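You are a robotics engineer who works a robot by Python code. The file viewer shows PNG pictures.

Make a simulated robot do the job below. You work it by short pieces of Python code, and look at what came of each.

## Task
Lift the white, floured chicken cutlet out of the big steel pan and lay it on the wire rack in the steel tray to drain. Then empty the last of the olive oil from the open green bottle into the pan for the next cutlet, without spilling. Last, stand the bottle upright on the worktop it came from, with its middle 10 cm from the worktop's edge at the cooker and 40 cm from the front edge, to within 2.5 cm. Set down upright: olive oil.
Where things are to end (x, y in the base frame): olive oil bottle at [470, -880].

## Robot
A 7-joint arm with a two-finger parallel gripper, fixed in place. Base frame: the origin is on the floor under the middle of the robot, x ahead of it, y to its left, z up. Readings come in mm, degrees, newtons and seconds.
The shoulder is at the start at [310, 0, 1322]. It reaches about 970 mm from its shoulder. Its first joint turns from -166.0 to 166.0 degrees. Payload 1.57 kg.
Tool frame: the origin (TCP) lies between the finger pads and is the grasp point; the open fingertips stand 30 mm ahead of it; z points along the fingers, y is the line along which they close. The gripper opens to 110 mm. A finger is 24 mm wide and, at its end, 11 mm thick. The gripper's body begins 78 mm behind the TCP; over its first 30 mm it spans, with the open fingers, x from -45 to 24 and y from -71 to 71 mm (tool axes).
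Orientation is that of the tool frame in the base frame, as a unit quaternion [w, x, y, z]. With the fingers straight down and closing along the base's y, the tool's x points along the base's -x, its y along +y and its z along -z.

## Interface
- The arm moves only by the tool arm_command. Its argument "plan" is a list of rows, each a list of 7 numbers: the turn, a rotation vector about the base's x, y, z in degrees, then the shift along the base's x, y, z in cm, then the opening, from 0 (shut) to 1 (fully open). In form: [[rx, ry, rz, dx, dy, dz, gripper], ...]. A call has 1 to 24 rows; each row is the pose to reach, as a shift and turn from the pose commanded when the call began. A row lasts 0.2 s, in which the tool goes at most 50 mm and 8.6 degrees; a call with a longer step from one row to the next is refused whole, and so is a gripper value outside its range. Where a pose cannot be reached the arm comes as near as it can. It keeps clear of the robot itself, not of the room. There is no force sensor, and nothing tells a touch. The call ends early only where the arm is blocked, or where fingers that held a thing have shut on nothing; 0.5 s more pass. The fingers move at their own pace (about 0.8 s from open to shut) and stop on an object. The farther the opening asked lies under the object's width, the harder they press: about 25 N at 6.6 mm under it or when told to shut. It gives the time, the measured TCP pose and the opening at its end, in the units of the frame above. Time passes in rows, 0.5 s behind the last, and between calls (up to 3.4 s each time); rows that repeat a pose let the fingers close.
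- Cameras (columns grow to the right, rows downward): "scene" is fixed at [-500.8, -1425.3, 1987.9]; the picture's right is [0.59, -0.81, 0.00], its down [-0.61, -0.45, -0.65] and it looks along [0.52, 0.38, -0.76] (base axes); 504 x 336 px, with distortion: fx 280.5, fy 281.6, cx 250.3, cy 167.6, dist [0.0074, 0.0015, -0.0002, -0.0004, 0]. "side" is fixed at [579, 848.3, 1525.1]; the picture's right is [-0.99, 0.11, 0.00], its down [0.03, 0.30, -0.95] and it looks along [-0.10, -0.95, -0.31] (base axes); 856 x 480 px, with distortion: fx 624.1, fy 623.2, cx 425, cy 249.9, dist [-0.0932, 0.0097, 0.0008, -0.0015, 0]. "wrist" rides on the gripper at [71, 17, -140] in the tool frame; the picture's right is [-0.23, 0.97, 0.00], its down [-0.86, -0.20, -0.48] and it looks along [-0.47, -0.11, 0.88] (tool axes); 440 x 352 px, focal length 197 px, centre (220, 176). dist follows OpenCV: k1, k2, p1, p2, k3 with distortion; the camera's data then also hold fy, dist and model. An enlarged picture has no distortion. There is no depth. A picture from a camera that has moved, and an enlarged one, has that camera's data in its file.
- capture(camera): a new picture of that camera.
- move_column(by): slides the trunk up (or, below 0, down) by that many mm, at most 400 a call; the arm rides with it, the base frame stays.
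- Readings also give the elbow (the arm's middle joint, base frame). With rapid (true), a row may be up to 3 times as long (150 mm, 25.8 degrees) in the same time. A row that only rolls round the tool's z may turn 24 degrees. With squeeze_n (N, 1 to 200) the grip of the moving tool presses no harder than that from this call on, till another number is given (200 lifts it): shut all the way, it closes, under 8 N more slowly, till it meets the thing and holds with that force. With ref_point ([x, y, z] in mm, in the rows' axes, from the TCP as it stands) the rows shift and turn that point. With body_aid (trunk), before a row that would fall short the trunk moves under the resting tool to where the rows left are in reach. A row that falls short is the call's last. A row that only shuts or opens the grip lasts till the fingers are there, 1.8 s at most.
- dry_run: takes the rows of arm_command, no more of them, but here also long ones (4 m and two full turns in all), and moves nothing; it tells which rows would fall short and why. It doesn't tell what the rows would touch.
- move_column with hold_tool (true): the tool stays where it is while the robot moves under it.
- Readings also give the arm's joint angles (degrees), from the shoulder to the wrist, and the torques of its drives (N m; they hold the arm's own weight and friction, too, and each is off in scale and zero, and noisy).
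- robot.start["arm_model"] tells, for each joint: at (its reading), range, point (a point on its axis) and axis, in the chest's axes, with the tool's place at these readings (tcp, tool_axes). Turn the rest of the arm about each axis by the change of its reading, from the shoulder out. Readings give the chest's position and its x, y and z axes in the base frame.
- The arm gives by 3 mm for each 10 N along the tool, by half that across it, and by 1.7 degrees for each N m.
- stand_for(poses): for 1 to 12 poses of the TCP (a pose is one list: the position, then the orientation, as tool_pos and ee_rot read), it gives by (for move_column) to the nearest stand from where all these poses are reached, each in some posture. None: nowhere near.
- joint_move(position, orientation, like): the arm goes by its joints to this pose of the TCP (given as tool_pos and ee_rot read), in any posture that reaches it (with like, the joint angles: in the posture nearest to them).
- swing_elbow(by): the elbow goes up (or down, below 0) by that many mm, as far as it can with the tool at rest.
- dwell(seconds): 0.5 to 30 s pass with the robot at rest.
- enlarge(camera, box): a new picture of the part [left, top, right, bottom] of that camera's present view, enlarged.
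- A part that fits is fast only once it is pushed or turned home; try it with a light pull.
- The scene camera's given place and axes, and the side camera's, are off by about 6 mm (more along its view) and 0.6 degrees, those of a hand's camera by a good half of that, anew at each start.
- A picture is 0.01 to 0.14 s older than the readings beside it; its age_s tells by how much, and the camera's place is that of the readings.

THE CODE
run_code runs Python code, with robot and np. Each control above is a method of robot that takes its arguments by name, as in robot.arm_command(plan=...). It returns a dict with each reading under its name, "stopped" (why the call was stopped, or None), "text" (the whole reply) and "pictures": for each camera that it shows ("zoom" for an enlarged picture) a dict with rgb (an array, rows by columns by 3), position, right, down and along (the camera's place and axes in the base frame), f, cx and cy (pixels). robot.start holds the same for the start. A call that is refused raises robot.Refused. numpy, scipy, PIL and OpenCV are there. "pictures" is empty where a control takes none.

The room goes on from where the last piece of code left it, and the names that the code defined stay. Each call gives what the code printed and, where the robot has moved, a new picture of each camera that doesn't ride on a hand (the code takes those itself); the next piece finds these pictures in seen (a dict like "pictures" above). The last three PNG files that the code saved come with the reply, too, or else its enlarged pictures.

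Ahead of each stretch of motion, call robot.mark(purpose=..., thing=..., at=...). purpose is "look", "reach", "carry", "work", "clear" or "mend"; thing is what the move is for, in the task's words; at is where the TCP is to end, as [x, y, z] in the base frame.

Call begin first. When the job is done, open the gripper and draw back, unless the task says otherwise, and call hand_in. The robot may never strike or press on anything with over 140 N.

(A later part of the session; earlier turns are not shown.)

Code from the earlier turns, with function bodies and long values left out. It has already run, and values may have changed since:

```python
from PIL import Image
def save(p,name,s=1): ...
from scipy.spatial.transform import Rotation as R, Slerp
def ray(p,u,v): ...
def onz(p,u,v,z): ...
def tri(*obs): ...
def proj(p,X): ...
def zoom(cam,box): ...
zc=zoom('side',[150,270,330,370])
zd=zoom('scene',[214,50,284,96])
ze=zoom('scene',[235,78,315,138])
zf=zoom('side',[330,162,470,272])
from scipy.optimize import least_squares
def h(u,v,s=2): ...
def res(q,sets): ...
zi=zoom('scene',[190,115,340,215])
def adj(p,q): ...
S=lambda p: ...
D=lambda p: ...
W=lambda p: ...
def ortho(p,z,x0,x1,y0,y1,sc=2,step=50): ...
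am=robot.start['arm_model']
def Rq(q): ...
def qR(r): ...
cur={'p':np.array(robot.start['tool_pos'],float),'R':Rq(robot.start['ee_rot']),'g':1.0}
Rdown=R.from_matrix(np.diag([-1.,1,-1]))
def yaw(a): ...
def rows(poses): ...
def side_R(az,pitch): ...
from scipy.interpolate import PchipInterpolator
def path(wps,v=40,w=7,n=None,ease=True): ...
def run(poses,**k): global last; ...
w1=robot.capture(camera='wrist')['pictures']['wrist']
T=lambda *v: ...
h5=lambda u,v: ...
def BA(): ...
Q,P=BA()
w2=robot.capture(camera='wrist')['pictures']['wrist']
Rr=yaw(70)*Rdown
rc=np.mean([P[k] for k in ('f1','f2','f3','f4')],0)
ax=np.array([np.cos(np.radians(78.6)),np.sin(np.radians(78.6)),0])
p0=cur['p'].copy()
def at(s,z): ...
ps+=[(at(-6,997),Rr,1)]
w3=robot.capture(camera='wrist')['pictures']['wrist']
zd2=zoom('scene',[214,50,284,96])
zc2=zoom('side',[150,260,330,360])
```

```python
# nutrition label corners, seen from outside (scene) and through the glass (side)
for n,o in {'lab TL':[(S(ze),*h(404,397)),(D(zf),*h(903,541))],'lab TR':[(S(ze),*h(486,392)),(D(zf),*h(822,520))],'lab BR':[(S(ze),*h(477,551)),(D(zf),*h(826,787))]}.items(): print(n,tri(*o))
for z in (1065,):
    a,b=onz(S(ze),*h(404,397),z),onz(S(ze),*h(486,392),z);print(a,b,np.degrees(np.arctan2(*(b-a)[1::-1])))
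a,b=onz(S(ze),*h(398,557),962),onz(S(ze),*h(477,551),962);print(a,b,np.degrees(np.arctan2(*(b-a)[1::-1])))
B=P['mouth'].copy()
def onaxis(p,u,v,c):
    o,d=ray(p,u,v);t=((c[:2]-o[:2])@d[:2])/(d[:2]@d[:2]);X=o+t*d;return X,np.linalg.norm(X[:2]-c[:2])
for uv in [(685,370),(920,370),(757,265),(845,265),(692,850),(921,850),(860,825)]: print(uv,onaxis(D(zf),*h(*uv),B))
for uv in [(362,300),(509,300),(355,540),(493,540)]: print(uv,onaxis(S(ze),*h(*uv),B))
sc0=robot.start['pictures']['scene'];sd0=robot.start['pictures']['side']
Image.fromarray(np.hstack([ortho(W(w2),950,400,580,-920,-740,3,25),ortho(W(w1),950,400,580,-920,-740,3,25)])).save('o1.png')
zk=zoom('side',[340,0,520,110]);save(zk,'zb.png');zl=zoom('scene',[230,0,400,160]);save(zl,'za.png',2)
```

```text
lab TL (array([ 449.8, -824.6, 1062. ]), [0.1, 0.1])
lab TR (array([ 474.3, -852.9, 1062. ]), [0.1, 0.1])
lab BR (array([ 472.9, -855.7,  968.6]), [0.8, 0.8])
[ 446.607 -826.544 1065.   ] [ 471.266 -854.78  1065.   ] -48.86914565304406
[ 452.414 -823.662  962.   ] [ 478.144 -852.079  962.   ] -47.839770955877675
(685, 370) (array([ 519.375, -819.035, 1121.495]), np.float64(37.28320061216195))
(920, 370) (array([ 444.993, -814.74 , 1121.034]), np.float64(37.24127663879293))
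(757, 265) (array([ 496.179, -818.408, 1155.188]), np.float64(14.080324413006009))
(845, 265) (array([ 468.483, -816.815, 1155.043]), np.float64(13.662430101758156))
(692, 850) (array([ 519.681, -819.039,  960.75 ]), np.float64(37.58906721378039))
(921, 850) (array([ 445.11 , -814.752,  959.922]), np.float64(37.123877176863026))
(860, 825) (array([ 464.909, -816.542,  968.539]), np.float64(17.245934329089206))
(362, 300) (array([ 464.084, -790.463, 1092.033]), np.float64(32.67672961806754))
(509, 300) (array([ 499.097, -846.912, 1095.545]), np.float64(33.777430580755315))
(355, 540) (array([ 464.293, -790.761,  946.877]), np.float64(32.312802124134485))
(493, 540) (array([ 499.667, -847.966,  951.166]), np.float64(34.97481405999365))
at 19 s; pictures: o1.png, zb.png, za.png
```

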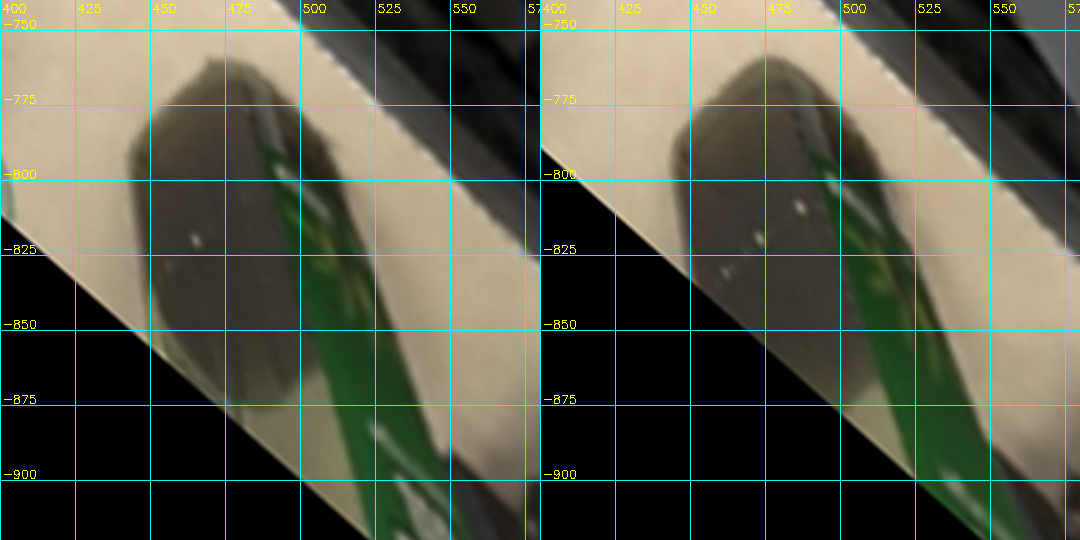

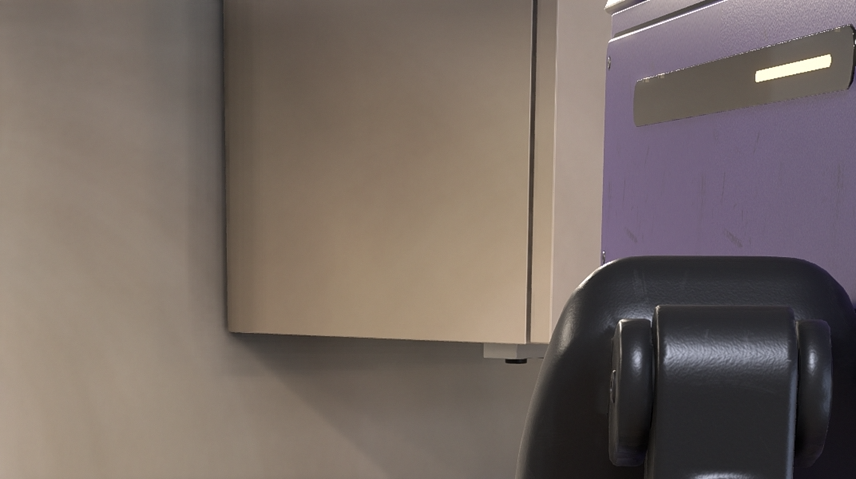

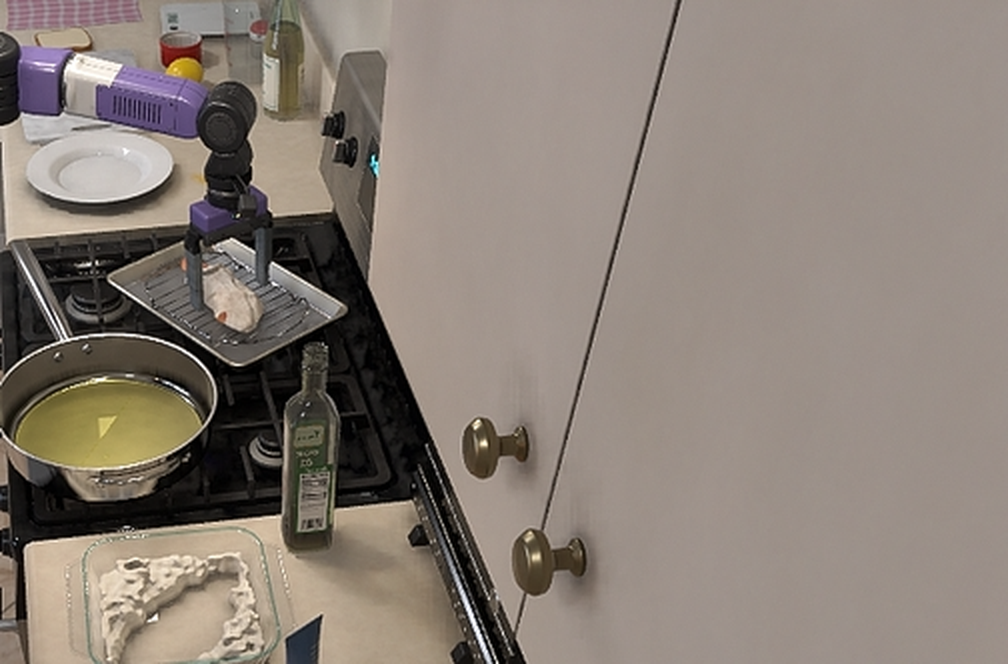

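```python
print('cupboard corner',tri((S(zl),*h(367,280)),(D(zk),551,343)))
AT=np.array(am['at']);PT=np.array(am['point']);AXS=np.array(am['axis']);RNG=np.array(am['range'])
def fk(q,chest=np.array([311,-.5,1322.])):
    M=np.eye(3);t=np.zeros(3);pts=[]
    for i in range(7):
        pts.append(M@PT[i]+t+chest)
        Ri=R.from_rotvec(AXS[i]/np.linalg.norm(AXS[i])*np.radians(q[i]-AT[i])).as_matrix()
        t=t+M@(PT[i]-Ri@PT[i]);M=M@Ri
    return M@np.array(am['tcp'])+t+chest,M@np.array(am['tool_axes']).T,np.array(pts)
print(fk(last['joint angles']))
def ik(p,r,q0):
    def f(q):
        a,M,_=fk(q);return np.concatenate([a-p,300*R.from_matrix(M@r.as_matrix().T).as_rotvec(),.02*(q-q0)])
    s=least_squares(f,np.clip(q0,RNG[:,0]+.1,RNG[:,1]-.1),bounds=(RNG[:,0],RNG[:,1]));return s.x,np.linalg.norm(s.fun[:6])
def sim(ps,every=3):
    q=np.array(last['joint angles'],float)
    for i,(p,r,g) in enumerate(ps):
        q,e=ik(np.array(p,float),r,q)
        if i%every==0 or i==len(ps)-1:
            pts=fk(q)[2];print(i,np.round(p),q.round(),round(e,1),'elb',pts[3].round(),'wr',pts[5].round())
AZ=-48.5
for pitch in (0,15):
    Rg=side_R(AZ,pitch);a=np.array([np.cos(np.radians(AZ)),np.sin(np.radians(AZ)),0]);G=np.array([482,-818,1070.])
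    wp=[((836,-430,1070),Rr,1),((640,-520,1130),side_R(-80,60),1),((420,-650,1115),side_R(AZ,25),1),(G-a*90+[0,0,15],Rg,1),(G,Rg,1),(G+[0,0,100],Rg,1)]
    for th,mz in [(45,1200),(80,1100),(100,1060),(130,1040),(150,1040)]:
        Rt_=R.from_rotvec(-a*np.radians(th));wp.append((np.array([470,-500,mz])-Rt_.apply([0,0,144]),Rt_*Rg,1))
    print(pitch,robot.dry_run(plan=rows(wp))['text']);sim(path(wp),4)
```

```text
cupboard corner (array([ 279.6, -988.6, 1454.2]), [1.8, 1.8])
(array([ 836.711, -431.131,  998.934]), array([[-0.341, -0.94 ,  0.005],
       [-0.94 ,  0.341, -0.001],
       [-0.001, -0.005, -1.   ]]), array([[ 310.8  ,    0.7  , 1422.8  ],
       [ 310.823,    0.602, 1322.8  ],
       [ 420.513,  -30.167, 1311.449],
       [ 665.878, -138.6  , 1282.456],
       [ 743.823, -221.658, 1268.632],
       [ 835.594, -431.002, 1241.932],
       [ 835.956, -431.006, 1171.932]]))
0 would fall short: row 7, 8, 9, 10 (row 7: joint 5, 7 at its end (1 is at the shoulder); short by 58.0 mm and 11.0 degrees; another posture of the arm reaches the last pose; with body_aid the robot looks for a place from which the rows are in reach)
0 [ 838. -430. 1013.] [15. 85. 93. 51. 91. 84. 44.] 0.0 elb [ 667. -137. 1290.] wr [ 838. -430. 1256.]
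4 [ 810. -441. 1096.] [ 8. 90. 88. 66. 88. 84. 28.] 0.0 elb [ 683.  -90. 1325.] wr [ 810. -406. 1337.]
8 [ 681. -500. 1128.] [  4.  88.  84.  97.  99.  72. -15.] 0.0 elb [ 689.  -61. 1314.] wr [ 668. -399. 1349.]
12 [ 551. -558. 1128.] [ 13.  83.  87. 116. 132.  77. -61.] 0.0 elb [ 671. -124. 1276.] wr [ 489. -410. 1310.]
16 [ 432. -623. 1119.] [ 38.  78.  93. 113. 161.  97. -90.] 0.0 elb [ 583. -256. 1239.] wr [ 308. -457. 1245.]
20 [ 421. -708. 1098.] [  58.   93.  122.   91.  164.   92. -123.] 0.0 elb [ 484. -342. 1320.] wr [ 262. -529. 1141.]
24 [ 476. -814. 1071.] [  72.   86.  138.   52.  164.   72. -132.] 0.0 elb [ 401. -368. 1269.] wr [ 315. -632. 1071.]
28 [ 481. -816. 1170.] [  68.   97.  135.   63.  160.   73. -129.] 0.0 elb [ 429. -364. 1346.] wr [ 320. -634. 1169.]
32 [ 441. -681. 1136.] [  60.  101.  134.   97.  164.   98. -159.] 0.0 elb [ 475. -343. 1368.] wr [ 280. -499. 1136.]
36 [ 393. -567. 1098.] [  56.   95.  125.  114.  164.  115. -172.] 48.9 elb [ 496. -335. 1332.] wr [ 225. -410. 1139.]
40 [ 368. -587. 1078.] [  55.   86.  109.  109.  164.  115. -172.] 116.0 elb [ 498. -332. 1287.] wr [ 194. -446. 1185.]
44 [ 364. -594. 1079.] [  46.   79.   92.  113.  164.  108. -172.] 178.8 elb [ 544. -295. 1249.] wr [ 241. -449. 1256.]
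48 [ 372. -587. 1105.] [  31.   64.   76.  125.  164.   96. -172.] 214.7 elb [ 591. -210. 1167.] wr [ 344. -401. 1303.]
52 [ 397. -565. 1145.] [  15.   41.   65.  135.  164.   78. -172.] 213.3 elb [ 554. -102. 1045.] wr [ 436. -321. 1278.]
55 [ 416. -548. 1165.] [-19. -68.  76. 125. 162.  15. -68.] 0.0 elb [  -7. -149. 1169.] wr [ 255. -366. 1165.]
15 would fall short: row 7, 8, 9, 10, 11 (row 7: joint 5, 7 at its end (1 is at the shoulder); short by 43.0 mm and 7.0 degrees; another posture of the arm reaches the last pose; with body_aid the robot looks for a place from which the rows are in reach)
0 [ 838. -430. 1013.] [15. 85. 93. 51. 91. 84. 44.] 0.0 elb [ 667. -137. 1290.] wr [ 838. -430. 1256.]
4 [ 808. -442. 1097.] [ 8. 90. 88. 67. 88. 84. 27.] 0.0 elb [ 684.  -89. 1325.] wr [ 809. -406. 1337.]
8 [ 676. -502. 1128.] [  4.  88.  84.  97.  99.  72. -17.] 0.0 elb [ 689.  -62. 1314.] wr [ 663. -399. 1348.]
12 [ 544. -559. 1128.] [ 14.  82.  87. 117. 134.  78. -63.] 0.0 elb [ 669. -128. 1273.] wr [ 479. -409. 1307.]
16 [ 428. -626. 1119.] [ 39.  77.  93. 112. 163.  98. -91.] 0.0 elb [ 577. -262. 1237.] wr [ 300. -459. 1240.]
20 [ 422. -742. 1087.] [  58.   87.  114.   82.  164.   85. -113.] 0.0 elb [ 482. -341. 1290.] wr [ 267. -567. 1154.]
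24 [ 482. -818. 1096.] [  63.   86.  115.   59.  162.   68. -109.] 0.0 elb [ 455. -353. 1284.] wr [ 326. -642. 1159.]
28 [ 471. -780. 1161.] [  54.   92.  109.   79.  163.   76. -117.] 0.0 elb [ 508. -328. 1325.] wr [ 325. -596. 1223.]
32 [ 417. -612. 1117.] [  50.  103.  128.  117.  164.   96. -166.] 0.0 elb [ 528. -309. 1387.] wr [ 287. -413. 1170.]
36 [ 381. -573. 1088.] [  48.   94.  116.  122.  164.  104. -172.] 65.6 elb [ 541. -306. 1332.] wr [ 245. -391. 1187.]
40 [ 364. -594. 1075.] [  42.   85.  102.  119.  164.   97. -172.] 135.7 elb [ 567. -282. 1282.] wr [ 259. -419. 1230.]
44 [ 364. -594. 1087.] [  29.   73.   88.  124.  164.   85. -172.] 189.1 elb [ 611. -211. 1212.] wr [ 334. -401. 1271.]
48 [ 383. -577. 1126.] [-12. -41.  80. 118. 164.  11. -69.] 0.0 elb [  78.  -89. 1031.] wr [ 266. -367. 1089.]
52 [ 413. -551. 1161.] [-13. -43.  79. 123. 153.  11. -79.] 0.0 elb [  71.  -94. 1039.] wr [ 282. -353. 1108.]
53 [ 416. -548. 1165.] [-13. -43.  79. 123. 152.  11. -80.] 0.0 elb [  70.  -95. 1040.] wr [ 284. -351. 1110.]
at 19 s; pictures: scene, side
```

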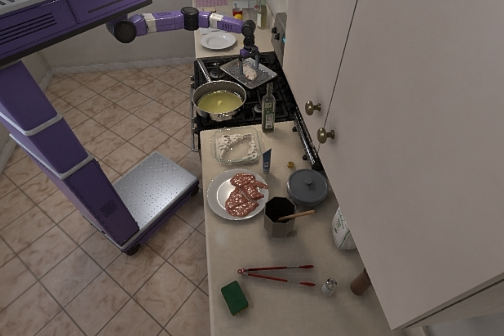

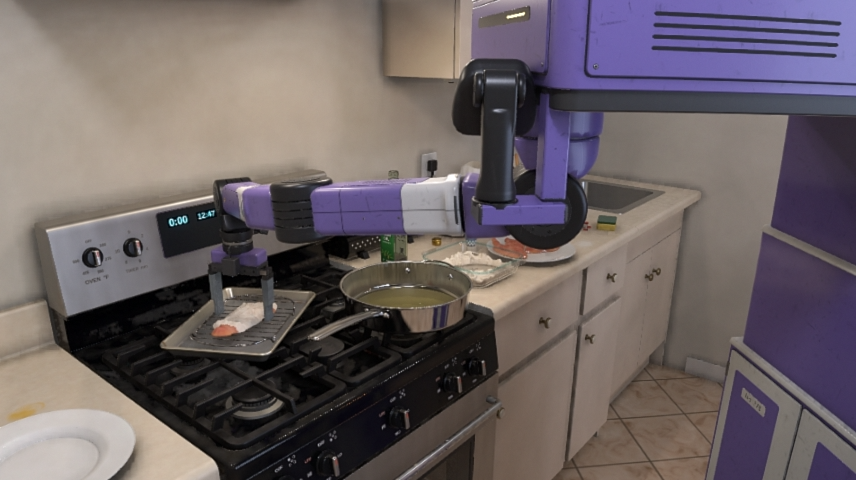

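```python
def roll(a): return R.from_euler('z',a,degrees=True)
def hv(az): return np.array([np.cos(np.radians(az)),np.sin(np.radians(az)),0])
def ik(p,r,q0):
    def f(q):
        a,M,_=fk(q);pen=np.maximum(0,q-(RNG[:,1]-10))+np.maximum(0,RNG[:,0]+10-q)
        return np.concatenate([a-p,300*R.from_matrix(M@r.as_matrix().T).as_rotvec(),.02*(q-q0),.02*pen])
    s=least_squares(f,np.clip(q0,RNG[:,0]+.1,RNG[:,1]-.1),bounds=(RNG[:,0],RNG[:,1]));return s.x,np.linalg.norm(s.fun[:6])
G=np.array([482,-818,1070.]);a=hv(AZ)
for pitch,paz in ((15,-60),(15,-80)):
    Rg=side_R(AZ,pitch)*roll(180);mt=Rg.inv().apply([0,0,144])
    wp=[((836,-430,1070),Rr,1),((640,-500,1130),yaw(15)*Rdown,1),((440,-630,1120),side_R(AZ,42)*roll(180),1),(G-a*90+[0,0,20],Rg,1),(G,Rg,1),(G+[0,0,100],Rg,1)]
    for th,mz in [(45,1220),(90,1095),(110,1060),(130,1040),(160,1030)]:
        Rp=side_R(paz,pitch)*roll(180-th);wp.append((np.array([460,-495,mz])-Rp.apply(mt),Rp,1));print(th,np.degrees(np.arccos(Rp.apply(mt)[2]/144)))
    print(pitch,paz,robot.dry_run(plan=rows(wp))['text']);sim(path(wp),4)
print('dish',tri((S(zi),*h(440,92)),(D(zf),*h(1057,820))))
```

```text
45 43.387303686765875
90 86.15903428374189
110 104.6031073382471
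130 122.19088873389111
160 144.07227974033734
15 -60 every row is in reach
0 [ 838. -430. 1013.] [15. 85. 93. 51. 91. 84. 44.] 0.0 elb [ 667. -137. 1290.] wr [ 838. -430. 1256.]
4 [ 818. -435. 1092.] [14. 91. 91. 57. 88. 90. 50.] 0.0 elb [ 672. -128. 1332.] wr [ 818. -435. 1335.]
8 [ 724. -467. 1122.] [14. 94. 89. 73. 87. 92. 57.] 0.0 elb [ 670. -131. 1349.] wr [ 724. -467. 1365.]
12 [ 631. -504. 1130.] [20. 95. 88. 82. 87. 92. 65.] 0.0 elb [ 656. -163. 1356.] wr [ 624. -502. 1373.]
16 [ 559. -535. 1129.] [25. 98. 92. 96. 99. 88. 64.] 0.0 elb [ 637. -194. 1373.] wr [ 497. -504. 1362.]
20 [ 493. -569. 1126.] [ 33. 100.  98. 104. 112.  87.  64.] 0.0 elb [ 606. -236. 1386.] wr [ 391. -495. 1334.]
24 [ 447. -615. 1121.] [ 41. 102. 105. 106. 127.  84.  69.] 0.0 elb [ 570. -274. 1391.] wr [ 328. -493. 1294.]
28 [ 425. -704. 1103.] [ 54.  97. 116.  93. 149.  84.  64.] 0.0 elb [ 505. -329. 1350.] wr [ 279. -539. 1204.]
32 [ 478. -815. 1071.] [ 66.  89. 125.  58. 157.  66.  64.] 0.0 elb [ 437. -360. 1292.] wr [ 322. -639. 1134.]
36 [ 481. -815. 1170.] [ 62.  98. 121.  66. 151.  68.  67.] 0.0 elb [ 460. -351. 1359.] wr [ 328. -638. 1233.]
40 [ 434. -679. 1147.] [ 49. 101. 118. 105. 159.  87.  37.] 0.0 elb [ 535. -306. 1377.] wr [ 298. -489. 1214.]
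44 [ 381. -554. 1116.] [ 49. 102. 125. 129. 164. 103.   4.] 0.0 elb [ 534. -306. 1381.] wr [ 263. -351. 1180.]
48 [ 365. -571. 1096.] [ 53. 100. 127. 124. 164. 102. -20.] 0.0 elb [ 513. -322. 1368.] wr [ 247. -368. 1159.]
52 [ 358. -596. 1085.] [ 56.  99. 128. 118. 163.  99. -43.] 0.0 elb [ 499. -331. 1361.] wr [ 240. -392. 1148.]
56 [ 374. -602. 1099.] [ 54. 101. 128. 119. 163.  97. -66.] 0.0 elb [ 510. -323. 1376.] wr [ 257. -399. 1162.]
60 [ 407. -597. 1123.] [ 48. 105. 126. 122. 164.  94. -88.] 0.0 elb [ 538. -299. 1400.] wr [ 290. -394. 1186.]
64 [ 449. -581. 1145.] [  43.  111.  128.  126.  164.   89. -112.] 0.0 elb [ 558. -269. 1438.] wr [ 332. -378. 1207.]
65 [ 454. -579. 1147.] [  42.  112.  128.  126.  164.   89. -115.] 0.0 elb [ 559. -266. 1443.] wr [ 336. -376. 1209.]
45 43.387303686765904
90 86.15903428374187
110 104.6031073382471
130 122.19088873389111
160 144.07227974033734
15 -80 would fall short: row 7, 8, 9, 10, 11 (row 7: the arm would meet the robot's body; short by 97.0 mm and 18.0 degrees; another posture of the arm reaches the last pose; with body_aid the robot looks for a place from which the rows are in reach)
0 [ 838. -430. 1013.] [15. 85. 93. 51. 91. 84. 44.] 0.0 elb [ 667. -137. 1290.] wr [ 838. -430. 1256.]
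4 [ 818. -435. 1092.] [14. 91. 91. 57. 88. 90. 50.] 0.0 elb [ 672. -128. 1332.] wr [ 818. -435. 1335.]
8 [ 724. -467. 1122.] [14. 94. 89. 73. 87. 92. 57.] 0.0 elb [ 670. -131. 1349.] wr [ 724. -467. 1365.]
12 [ 631. -504. 1130.] [20. 95. 88. 82. 87. 92. 65.] 0.0 elb [ 656. -163. 1356.] wr [ 624. -502. 1373.]
16 [ 559. -535. 1129.] [25. 98. 92. 96. 99. 88. 64.] 0.0 elb [ 637. -194. 1373.] wr [ 497. -504. 1362.]
20 [ 493. -569. 1126.] [ 33. 100.  98. 104. 112.  87.  64.] 0.0 elb [ 606. -236. 1386.] wr [ 391. -495. 1334.]
24 [ 447. -616. 1121.] [ 41. 102. 105. 106. 127.  84.  69.] 0.0 elb [ 570. -274. 1391.] wr [ 327. -493. 1294.]
28 [ 425. -704. 1103.] [ 54.  97. 116.  93. 149.  84.  64.] 0.0 elb [ 504. -329. 1350.] wr [ 279. -539. 1204.]
32 [ 478. -815. 1071.] [ 66.  89. 125.  58. 157.  66.  64.] 0.0 elb [ 437. -360. 1292.] wr [ 322. -639. 1134.]
36 [ 481. -816. 1170.] [ 61.  99. 121.  67. 151.  67.  67.] 0.0 elb [ 464. -349. 1361.] wr [ 331. -636. 1235.]
40 [ 437. -686. 1151.] [ 44. 103. 117. 107. 162.  76.  42.] 0.0 elb [ 558. -285. 1390.] wr [ 333. -480. 1226.]
44 [ 376. -535. 1122.] [ 62. 123. 147. 137. 164.  86. -13.] 24.0 elb [ 451. -305. 1507.] wr [ 297. -317. 1204.]
48 [ 347. -530. 1101.] [ 66. 120. 147. 136. 164.  90. -34.] 35.4 elb [ 434. -325. 1484.] wr [ 271. -308. 1185.]
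52 [ 330. -550. 1086.] [ 68. 116. 147. 132. 164.  89. -56.] 31.7 elb [ 426. -337. 1465.] wr [ 258. -328. 1168.]
56 [ 338. -564. 1094.] [ 67. 118. 147. 130. 164.  86. -79.] 31.8 elb [ 429. -331. 1475.] wr [ 266. -342. 1176.]
60 [ 366. -572. 1117.] [  64.  123.  147.  130.  164.   81. -102.] 36.5 elb [ 441. -311. 1503.] wr [ 290. -351. 1201.]
64 [ 410. -572. 1140.] [  51.  124.  138.  131.  164.   75. -116.] 49.7 elb [ 499. -274. 1513.] wr [ 325. -359. 1234.]
66 [ 425. -572. 1147.] [  45.  124.  133.  131.  164.   72. -118.] 53.0 elb [ 524. -254. 1515.] wr [ 341. -361. 1248.]
dish (array([ 403.5, -791.7,  977.1]), [0.8, 0.8])
at 19 s; pictures: scene, side
```

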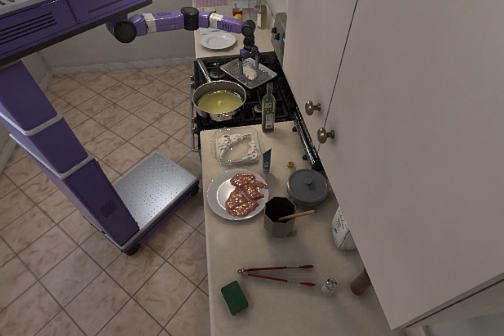

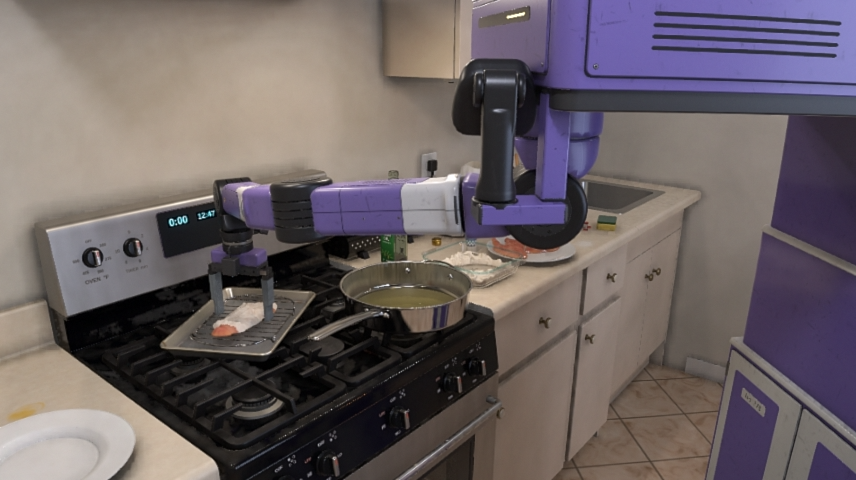

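```python
for pitch,paz in ((16,-50),):
    Rg=side_R(AZ,pitch)*roll(180);mt=Rg.inv().apply([0,0,144])
    wp=[((836,-430,1060),Rr,1),((660,-490,1125),side_R(-150,72)*roll(180),1),((470,-610,1125),side_R(-70,42)*roll(180-15),1),(G-a*95+[0,0,20],Rg,1),(G,Rg,1),(G+[0,0,70],Rg,1)]
    sl=Slerp([0,1],R.concatenate([Rr,Rg]))
    wp[1]=(wp[1][0],sl(.33),1);wp[2]=(wp[2][0],sl(.72),1)
    appr=wp[:4]
    for th,mz in [(45,1220),(90,1100),(110,1060),(130,1040),(162,1030)]:
        Rp=side_R(paz,pitch)*roll(180-th);wp.append((np.array([462,-500,mz])-Rp.apply(mt),Rp,1))
    wp+=[wp[-5]]
    Rs=side_R(-65,pitch)*roll(180)
    wp+=[((470,-880,1110),Rs,1),((470,-880,1070),Rs,1),(np.array((470,-880,1100))-hv(-65)*120,Rs,1)]
    print(pitch,paz,robot.dry_run(plan=rows(wp))['text']);sim(path(wp),3)
```

```text
16 -50 every row is in reach
0 [ 838. -430. 1013.] [15. 85. 93. 51. 91. 84. 44.] 0.0 elb [ 667. -137. 1290.] wr [ 838. -430. 1256.]
3 [ 825. -433. 1079.] [13. 91. 93. 61. 92. 87. 42.] 0.0 elb [ 674. -121. 1330.] wr [ 805. -436. 1321.]
6 [ 753. -456. 1111.] [12. 97. 95. 83. 99. 88. 33.] 0.0 elb [ 673. -117. 1363.] wr [ 685. -457. 1345.]
9 [ 667. -487. 1125.] [ 19. 100.  98.  97. 106.  90.  27.] 0.0 elb [ 656. -155. 1387.] wr [ 556. -477. 1341.]
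12 [ 595. -520. 1125.] [ 28. 103. 103. 103. 114.  93.  24.] 0.0 elb [ 624. -207. 1398.] wr [ 449. -488. 1317.]
15 [ 525. -560. 1125.] [ 40. 104. 108. 104. 121.  97.  26.] 0.0 elb [ 576. -266. 1401.] wr [ 355. -498. 1287.]
18 [ 473. -606. 1125.] [ 50. 104. 115. 101. 128.  97.  32.] 0.0 elb [ 525. -308. 1400.] wr [ 292. -510. 1256.]
21 [ 440. -664. 1115.] [ 58. 103. 122.  95. 137.  92.  41.] 0.0 elb [ 481. -337. 1388.] wr [ 262. -531. 1215.]
24 [ 420. -732. 1094.] [ 65. 100. 130.  84. 147.  82.  51.] 0.0 elb [ 444. -357. 1363.] wr [ 260. -564. 1166.]
27 [ 475. -813. 1072.] [ 68.  92. 133.  59. 150.  64.  59.] 0.0 elb [ 426. -365. 1313.] wr [ 320. -638. 1139.]
30 [ 482. -817. 1140.] [ 66.  99. 130.  63. 146.  64.  63.] 0.0 elb [ 439. -359. 1359.] wr [ 327. -642. 1207.]
33 [ 452. -728. 1133.] [ 57. 102. 125.  89. 152.  80.  39.] 0.0 elb [ 488. -334. 1383.] wr [ 300. -552. 1201.]
36 [ 408. -601. 1121.] [ 51. 101. 122. 116. 156. 102.  15.] 0.0 elb [ 521. -316. 1375.] wr [ 257. -423. 1189.]
39 [ 391. -574. 1110.] [ 52.  97. 121. 120. 158. 108.  -2.] 0.0 elb [ 521. -318. 1354.] wr [ 240. -395. 1177.]
42 [ 384. -596. 1097.] [ 53.  95. 121. 115. 159. 106. -18.] 0.0 elb [ 512. -325. 1337.] wr [ 234. -417. 1164.]
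45 [ 381. -617. 1089.] [ 55.  94. 120. 110. 160. 103. -33.] 0.0 elb [ 505. -330. 1328.] wr [ 230. -438. 1156.]
48 [ 389. -622. 1092.] [ 54.  94. 120. 110. 161. 102. -50.] 0.0 elb [ 510. -327. 1329.] wr [ 239. -443. 1159.]
51 [ 409. -620. 1105.] [ 51.  95. 119. 111. 161. 101. -66.] 0.0 elb [ 526. -316. 1340.] wr [ 258. -441. 1172.]
54 [ 438. -609. 1124.] [ 46.  98. 118. 115. 161.  99. -82.] 0.0 elb [ 553. -295. 1357.] wr [ 287. -430. 1191.]
57 [ 473. -588. 1143.] [ 39. 100. 117. 120. 162.  98. -98.] 0.0 elb [ 584. -264. 1374.] wr [ 323. -409. 1210.]
60 [ 475. -582. 1145.] [ 41. 105. 121. 122. 159.  96. -99.] 0.0 elb [ 572. -268. 1403.] wr [ 325. -403. 1212.]
63 [ 465. -579. 1142.] [ 46. 110. 126. 122. 155.  95. -89.] 0.0 elb [ 546. -283. 1430.] wr [ 315. -400. 1209.]
66 [ 449. -576. 1137.] [ 51. 112. 131. 122. 151.  95. -77.] 0.0 elb [ 518. -298. 1445.] wr [ 299. -397. 1204.]
69 [ 431. -574. 1131.] [ 56. 114. 135. 122. 148.  95. -64.] 0.0 elb [ 487. -313. 1456.] wr [ 281. -395. 1198.]
72 [ 414. -573. 1124.] [ 61. 115. 138. 122. 145.  95. -51.] 0.0 elb [ 461. -324. 1460.] wr [ 264. -394. 1191.]
75 [ 401. -572. 1119.] [ 64. 115. 139. 121. 143.  95. -35.] 0.0 elb [ 444. -332. 1459.] wr [ 250. -393. 1186.]
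78 [ 394. -571. 1115.] [ 66. 115. 140. 121. 142.  95. -19.] 0.0 elb [ 436. -336. 1458.] wr [ 244. -393. 1182.]
81 [ 407. -625. 1114.] [ 65. 114. 142. 113. 148.  87.  -0.] 0.0 elb [ 444. -336. 1451.] wr [ 269. -435. 1176.]
84 [ 441. -760. 1113.] [ 65. 107. 142.  86. 153.  66.  25.] 0.0 elb [ 446. -348. 1409.] wr [ 318. -559. 1174.]
87 [ 467. -869. 1111.] [ 70.  97. 141.  53. 152.  43.  52.] 0.0 elb [ 420. -367. 1340.] wr [ 362. -659. 1176.]
90 [ 468. -876. 1070.] [ 71.  91. 139.  46. 156.  39.  58.] 0.0 elb [ 415. -368. 1298.] wr [ 369. -664. 1137.]
93 [ 427. -788. 1092.] [ 63. 102. 138.  80. 160.  59.  49.] 0.0 elb [ 458. -349. 1378.] wr [ 329. -577. 1159.]
94 [ 419. -771. 1100.] [ 63. 105. 138.  85. 159.  62.  48.] 0.0 elb [ 461. -346. 1392.] wr [ 321. -560. 1167.]
at 19 s; pictures: scene, side
```

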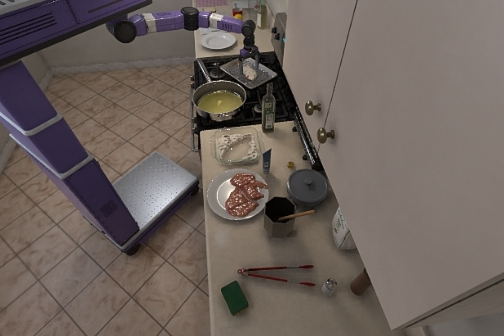

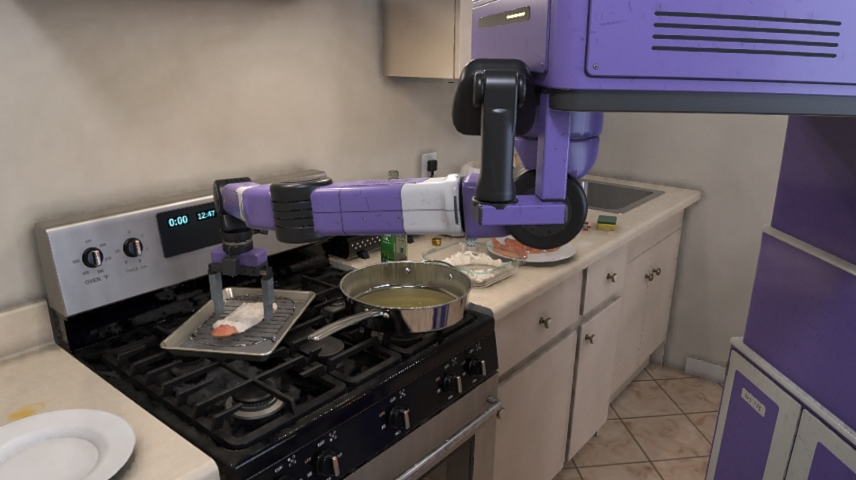

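```python
appr[0]=((838,-430,1055),Rr,1)
appr[2]=((455,-610,1125),sl(.76),1);appr[3]=(G-a*100+[0,0,15],Rg,1)
ps=path(appr,v=42,w=7.8);print(len(ps))
hand=np.array([[x,y,z] for x in (-12,12) for y in (-68,-55,55,68) for z in (30,-20)]+[[x,y,z] for x in (-45,24) for y in (-71,71) for z in (-78,-108)]+[[x,y,z] for x in (60,105) for y in (-5,45) for z in (-125,-180)])
mz=min((p+r.apply(hand))[:,2].min() for p,r,g in ps[5:]);mb=min(np.linalg.norm((p+r.apply(hand))[:,:2]-G[:2],axis=1).min() for p,r,g in ps);print(mz,mb)
assert mz>1005 and mb>60
print([round((p+r.apply(hand))[:,2].min()) for p,r,g in ps])
robot.mark(purpose='clear',thing='chicken cutlet',at=list(map(float,ps[1][0])))
run(ps[:2],squeeze_n=200)
robot.mark(purpose='reach',thing='olive oil bottle',at=list(map(float,G)))
run(ps[2:])
w4=robot.capture(camera='wrist')['pictures']['wrist'];save(w4,'w1.png',2)
ze2=zoom('scene',[195,75,315,155]);save(ze2,'za.png',2);zf2=zoom('side',[330,162,520,290]);save(zf2,'zb.png')
```

```text
21
1018.5221914036014 86.87745448502213
[986, 1018, 1036, 1049, 1059, 1067, 1072, 1073, 1071, 1071, 1071, 1072, 1074, 1076, 1080, 1083, 1072, 1055, 1037, 1024, 1019]
clock: 19.3
tool_pos: [838.2, -431.1, 1049.0]
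ee_rot: [0.001, -0.574, 0.819, -0.002]
finger_gap: 109.8
joint angles: [14.8, 88.3, 92.4, 52.2, 90.1, 86.9, 42.9]
joint torques: [0.45, 28.02, -7.7, 0.54, -0.04, -0.04, 0.08]
elbow: [668.4, -133.9, 1311.8]
joints allow a turn about the tool's z of: [120.0, -210.0]
trunk travel left (down, up): [-497.0, 113.0]
chest position: [311.1, -0.4, 1322.4]
chest axes: [[1.0, 0.0, -0.0007], [0.0, 1.0, 0.0005], [0.0007, -0.0005, 1.0]] 
cmd [ 837.999 -429.967 1048.304] rot err [-0.122 -0.225  0.05 ]
clock: 24.0
tool_pos: [414.1, -743.0, 1086.2]
ee_rot: [0.549, 0.327, 0.729, -0.247]
finger_gap: 109.8
joint angles: [66.0, 99.0, 131.3, 82.2, 149.3, 80.1, 52.3]
joint torques: [0.19, 25.54, -7.4, -2.36, 1.1, 0.76, 0.09]
elbow: [439.1, -359.9, 1355.9]
joints allow a turn about the tool's z of: [130.0, -240.0]
trunk travel left (down, up): [-497.0, 113.0]
chest position: [311.0, -1.9, 1320.4]
chest axes: [[1.0, -0.0001, -0.0003], [0.0001, 1.0, 0.001], [0.0003, -0.001, 1.0]] 
cmd [ 415.738 -743.104 1085.   ] rot err [-0.036  0.051  0.135]
at 24 s; pictures: scene, side, w1.png, za.png, zb.png
```

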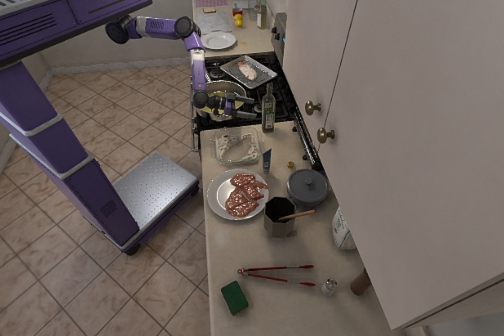

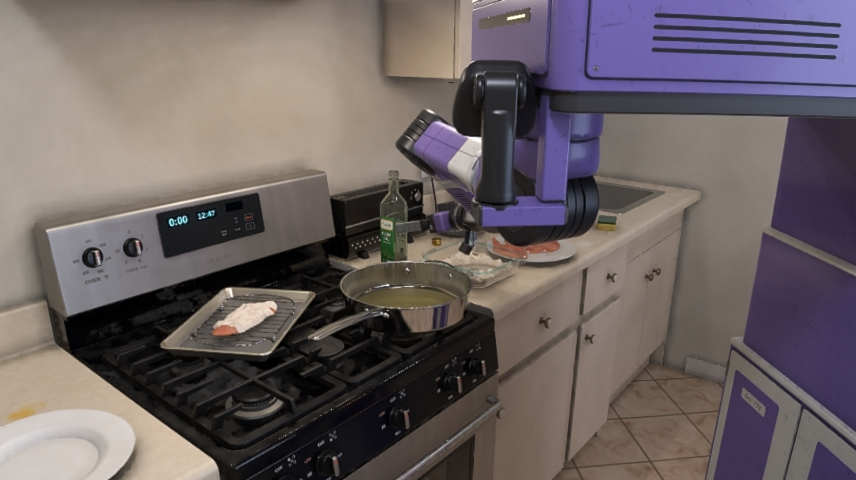

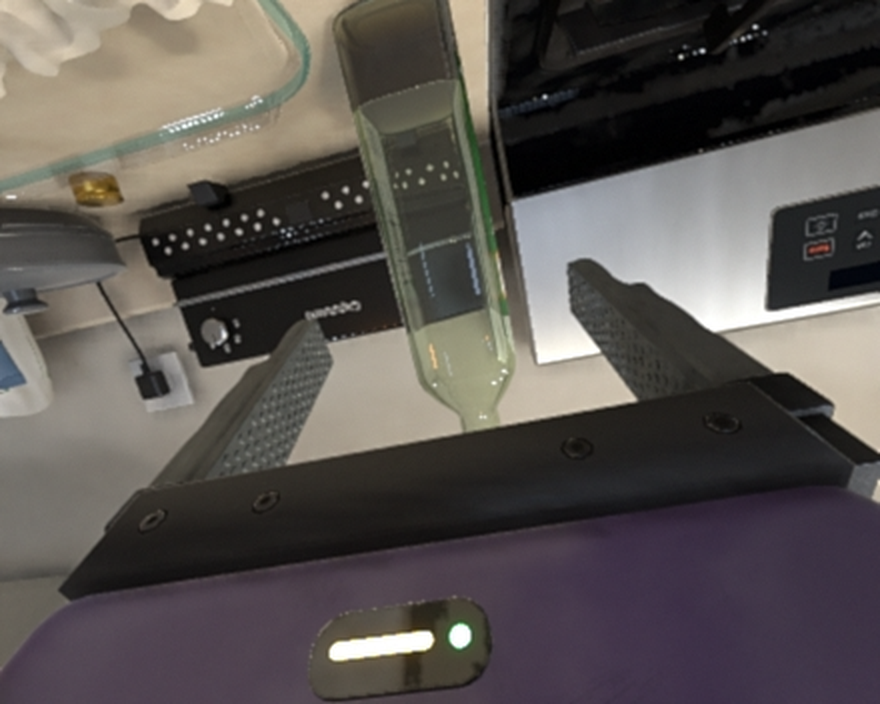

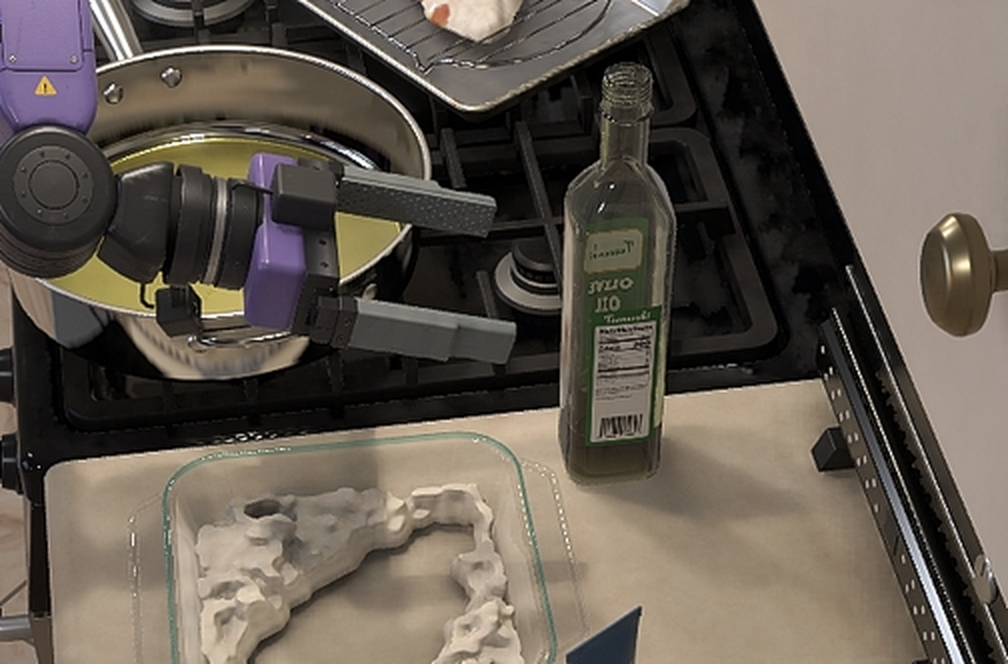

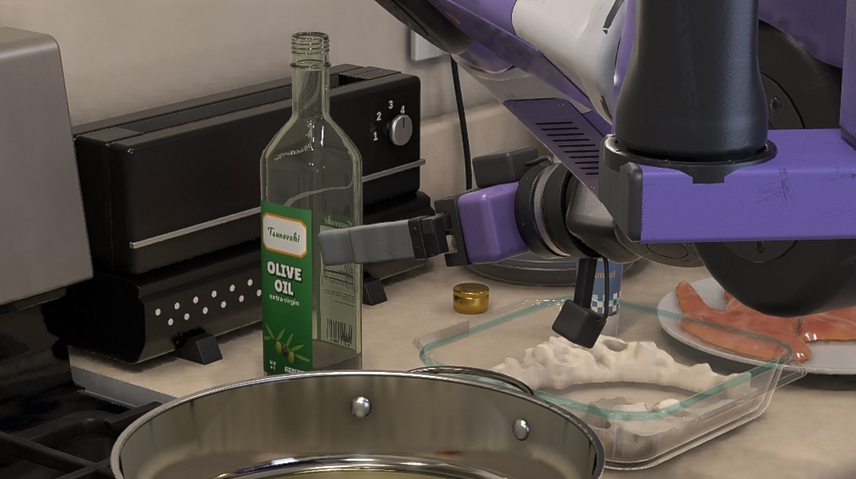

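```python
lat=np.array([-a[1],a[0],0])
def onplane(p,u,v,c,n):
    o,d=ray(p,u,v);return o+d*((c-o)@n)/(d@n)
L=[]
for uv in [(354,110),(463,80),(417,372),(514,362)]:
    X=onplane(W(w4),*h(*uv),G-a*20,a);L.append((X-G)@lat);print(X,L[-1])
off=np.mean(L);print(off)
assert abs(off)<5
G2=G+lat*off*.6
robot.mark(purpose='reach',thing='olive oil bottle',at=list(map(float,G2)))
ps=path([(G2,Rg,.8)],v=25)
ps+=[(G2,Rg,0)]
run(ps)
grip=dict(last)
w4=robot.capture(camera='wrist')['pictures']['wrist'];save(w4,'w1.png',2)
ze2=zoom('scene',[195,75,315,155]);save(ze2,'za.png',2);zf2=zoom('side',[330,162,520,290]);save(zf2,'zb.png')
```

```text
[ 446.886 -822.363  968.192] -29.1900310663869
[ 490.816 -783.497  968.322] 29.46513069183683
[ 446.865 -822.381 1114.711] -29.21748143052377
[ 490.333 -783.924 1120.097] 28.82067766854176
-0.030426034133020252
clock: 26.8
tool_pos: [481.5, -819.0, 1071.2]
ee_rot: [0.548, 0.331, 0.728, -0.246]
finger_gap: 61.7
joint angles: [68.2, 92.3, 132.6, 57.6, 149.7, 63.0, 60.5]
joint torques: [1.29, 28.67, -6.28, -3.54, 1.16, 0.47, 0.1]
elbow: [425.2, -362.9, 1310.0]
joints allow a turn about the tool's z of: [120.0, -240.0]
trunk travel left (down, up): [-497.0, 113.0]
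chest position: [311.1, -2.0, 1320.4]
chest axes: [[1.0, 0.0, -0.0004], [0.0, 1.0, 0.0011], [0.0004, -0.0011, 1.0]] 
cmd [ 481.986 -818.012 1070.   ] rot err [ 0.308 -0.08  -0.201]
at 27 s; pictures: scene, side, w1.png, za.png, zb.png
```

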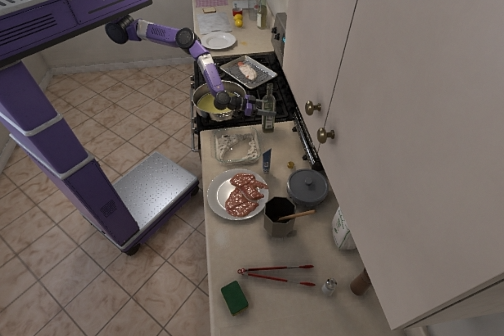

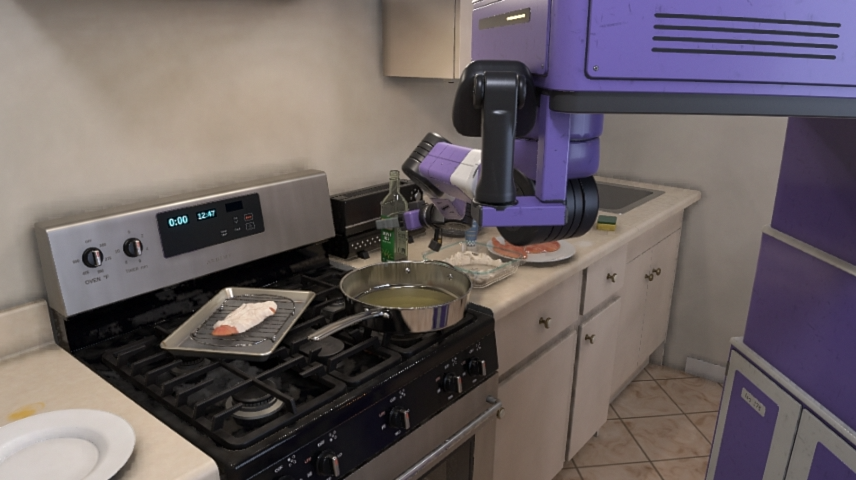

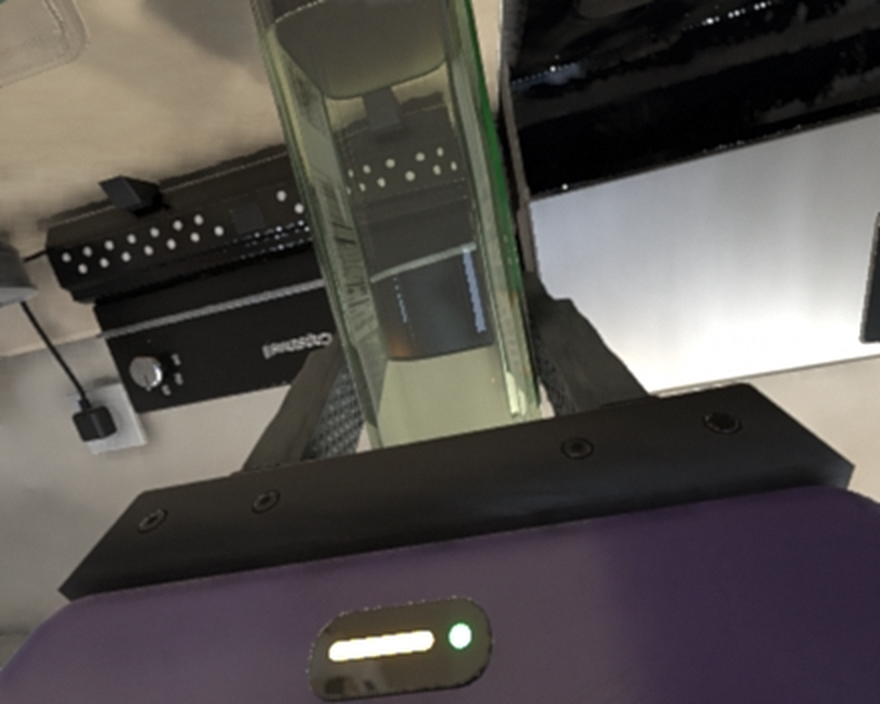

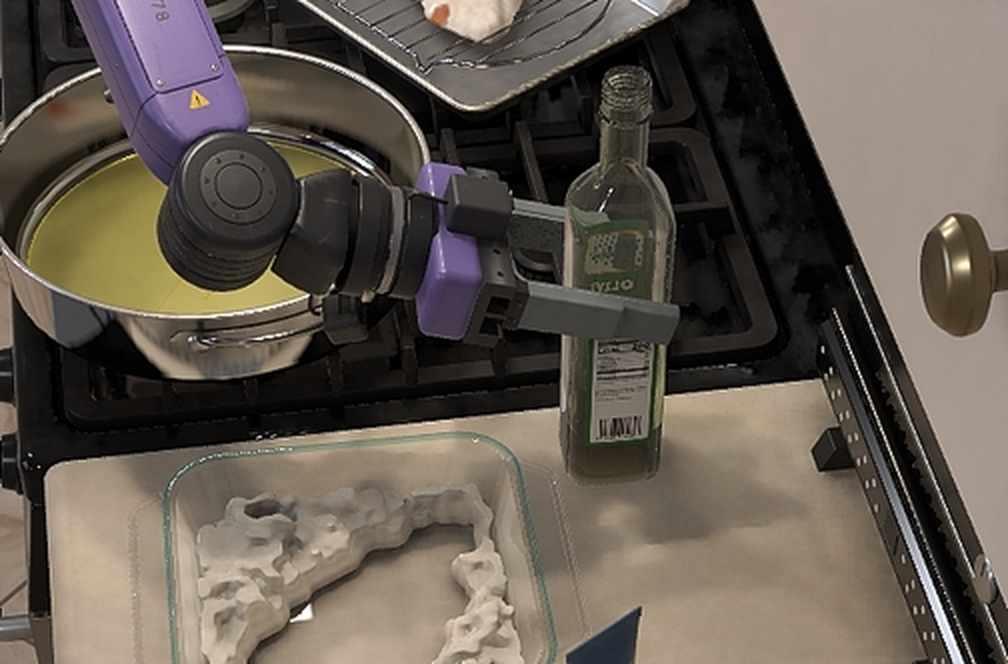

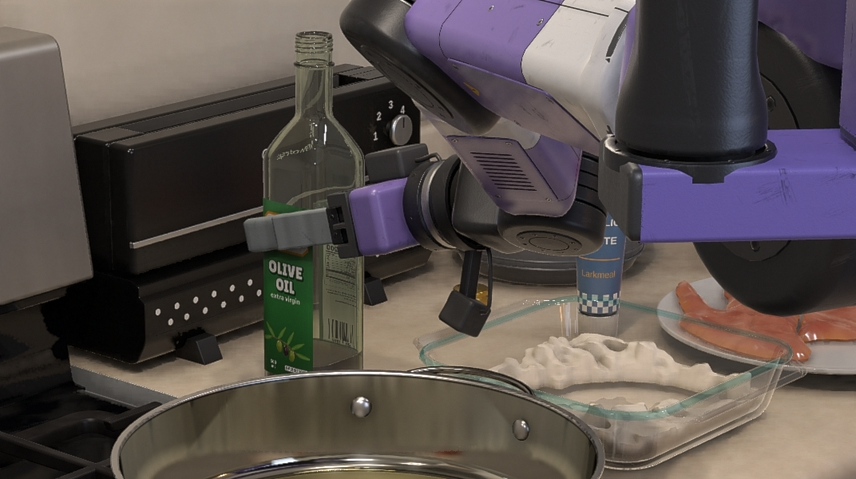

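```python
PC=np.array([473.5,-490.7])
bot=np.array([Rg.inv().apply(a*sx*32+lat*sy*32+[0,0,z]) for sx in (-1,1) for sy in (-1,1) for z in np.linspace(-144,50,9)]+[Rg.inv().apply(a*sx*14+lat*sy*14+[0,0,z]) for sx in (-1,1) for sy in (-1,1) for z in (85,115,144)])
hand2=np.array([[x,y,z] for x in (-12,12) for y in (-48,48) for z in (30,-20,-70)]+[[x,y,z] for x in (-24,24) for y in (-62,62) for z in (-78,-100,-122)]+[[-45,y,z] for y in (-18,18) for z in (-78,-110)]+[[x,y,z] for x in (60,105) for y in (-5,45) for z in (-125,-180)])
def clear(p,r):
    X=p+r.apply(np.vstack([bot,hand2]));rr=np.linalg.norm(X[:,:2]-PC,axis=1)
    d=np.hypot(np.maximum(0,np.maximum(146-rr,rr-190)),np.maximum(0,X[:,2]-1016))
    return round(d.min()),round(X[:,2].min())
def pour(th,mz,m=(464,-499)):
    Rp=side_R(-50,16)*roll(180-th);return (np.array([m[0],m[1],mz])-Rp.apply(mt),Rp,0)
MZ=PchipInterpolator([80,96,110,130,150,162],[1130,1094,1060,1022,1008,1005])
for th in (80,90,96,103,110,120,130,140,150,162):
    p,r,_=pour(th,MZ(th));print(th,p.round(),round(np.degrees(np.arccos(r.apply(mt)[2]/144))),clear(p,r))
ps=path([(G2+[0,0,55],Rg,0),((445,-705,1160),side_R(-50,16)*roll(180-30),0),pour(80,1130)],v=32,w=6.5)
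print([clear(p,r) for p,r,g in ps]);assert min(clear(p,r)[0] for p,r,g in ps)>15
d=robot.dry_run(plan=rows(ps+[pour(t,MZ(t)) for t in (100,120,140,162)]));print(d['text']);assert 'every row' in d['text']
robot.mark(purpose='carry',thing='olive oil bottle',at=list(map(float,ps[-1][0])))
run(ps)
w5=robot.capture(camera='wrist')['pictures']['wrist'];save(w5,'w1.png',2)
ze3=zoom('scene',[175,65,280,135]);save(ze3,'za.png',2);zf3=zoom('side',[325,205,545,340]);save(zf3,'zb.png')
M=np.array(last['tool_pos'])+Rq(last['ee_rot']).apply(mt);print(M,proj(S(ze3),M)*2,proj(D(zf3),M))
```

```text
80 [ 380. -611. 1096.] 76 (24, 1025)
90 [ 382. -617. 1097.] 86 (26, 1042)
96 [ 386. -620. 1097.] 91 (26, 1042)
103 [ 391. -621. 1096.] 98 (24, 1040)
110 [ 397. -622. 1095.] 104 (23, 1039)
120 [ 409. -620. 1094.] 113 (24, 1021)
130 [ 423. -615. 1097.] 121 (30, 1006)
140 [ 439. -608. 1104.] 129 (41, 998)
150 [ 457. -598. 1112.] 136 (49, 994)
162 [ 479. -584. 1121.] 143 (60, 994)
[(5, 941), (31, 969), (47, 985), (54, 995), (61, 1003), (50, 1011), (43, 1016), (45, 1020), (48, 1024), (52, 1027), (57, 1029), (54, 1031), (49, 1030), (42, 1029), (30, 1026), (24, 1025)]
Traceback (most recent call last):
  File "code22", line 15, in <module>
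    print([clear(p,r) for p,r,g in ps]);assert min(clear(p,r)[0] for p,r,g in ps)>15
                                               ^^^^^^^^^^^^^^^^^^^^^^^^^^^^^^^^^^^^^
AssertionError
at 27 s; pictures: none, as the robot has not moved
```

```python
d=robot.dry_run(plan=rows(ps+[pour(t,MZ(t)) for t in (100,120,140,162)]));print(d['text']);assert 'every row' in d['text']
robot.mark(purpose='carry',thing='olive oil bottle',at=list(map(float,ps[-1][0])))
run(ps)
w5=robot.capture(camera='wrist')['pictures']['wrist'];save(w5,'w1.png',2)
ze3=zoom('scene',[175,65,280,135]);save(ze3,'za.png',2);zf3=zoom('side',[325,205,545,340]);save(zf3,'zb.png')
M=np.array(last['tool_pos'])+Rq(last['ee_rot']).apply(mt);print(M,proj(S(ze3),M)*2,proj(D(zf3),M))
```

```text
every row is in reach
clock: 30.4
tool_pos: [379.7, -610.3, 1098.0]
ee_rot: [0.254, -0.203, 0.773, -0.545]
finger_gap: 61.7
joint angles: [57.7, 100.6, 125.4, 112.6, 153.7, 101.4, -33.3]
joint torques: [0.16, 22.82, -9.3, -0.52, 1.65, 1.53, 0.0]
elbow: [485.9, -339.5, 1368.0]
joints allow a turn about the tool's z of: [80.0, -150.0]
trunk travel left (down, up): [-497.0, 113.0]
chest position: [311.8, -0.3, 1320.3]
chest axes: [[1.0, 0.0, -0.0004], [0.0, 1.0, 0.001], [0.0004, -0.001, 1.0]] 
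cmd [ 379.84  -610.776 1095.954] rot err [ 0.236 -0.145 -0.373]
[ 464.498 -499.216 1132.72 ] [[408.132 130.188]] [[338.443  97.225]]
at 30 s; pictures: scene, side, w1.png, za.png, zb.png
```

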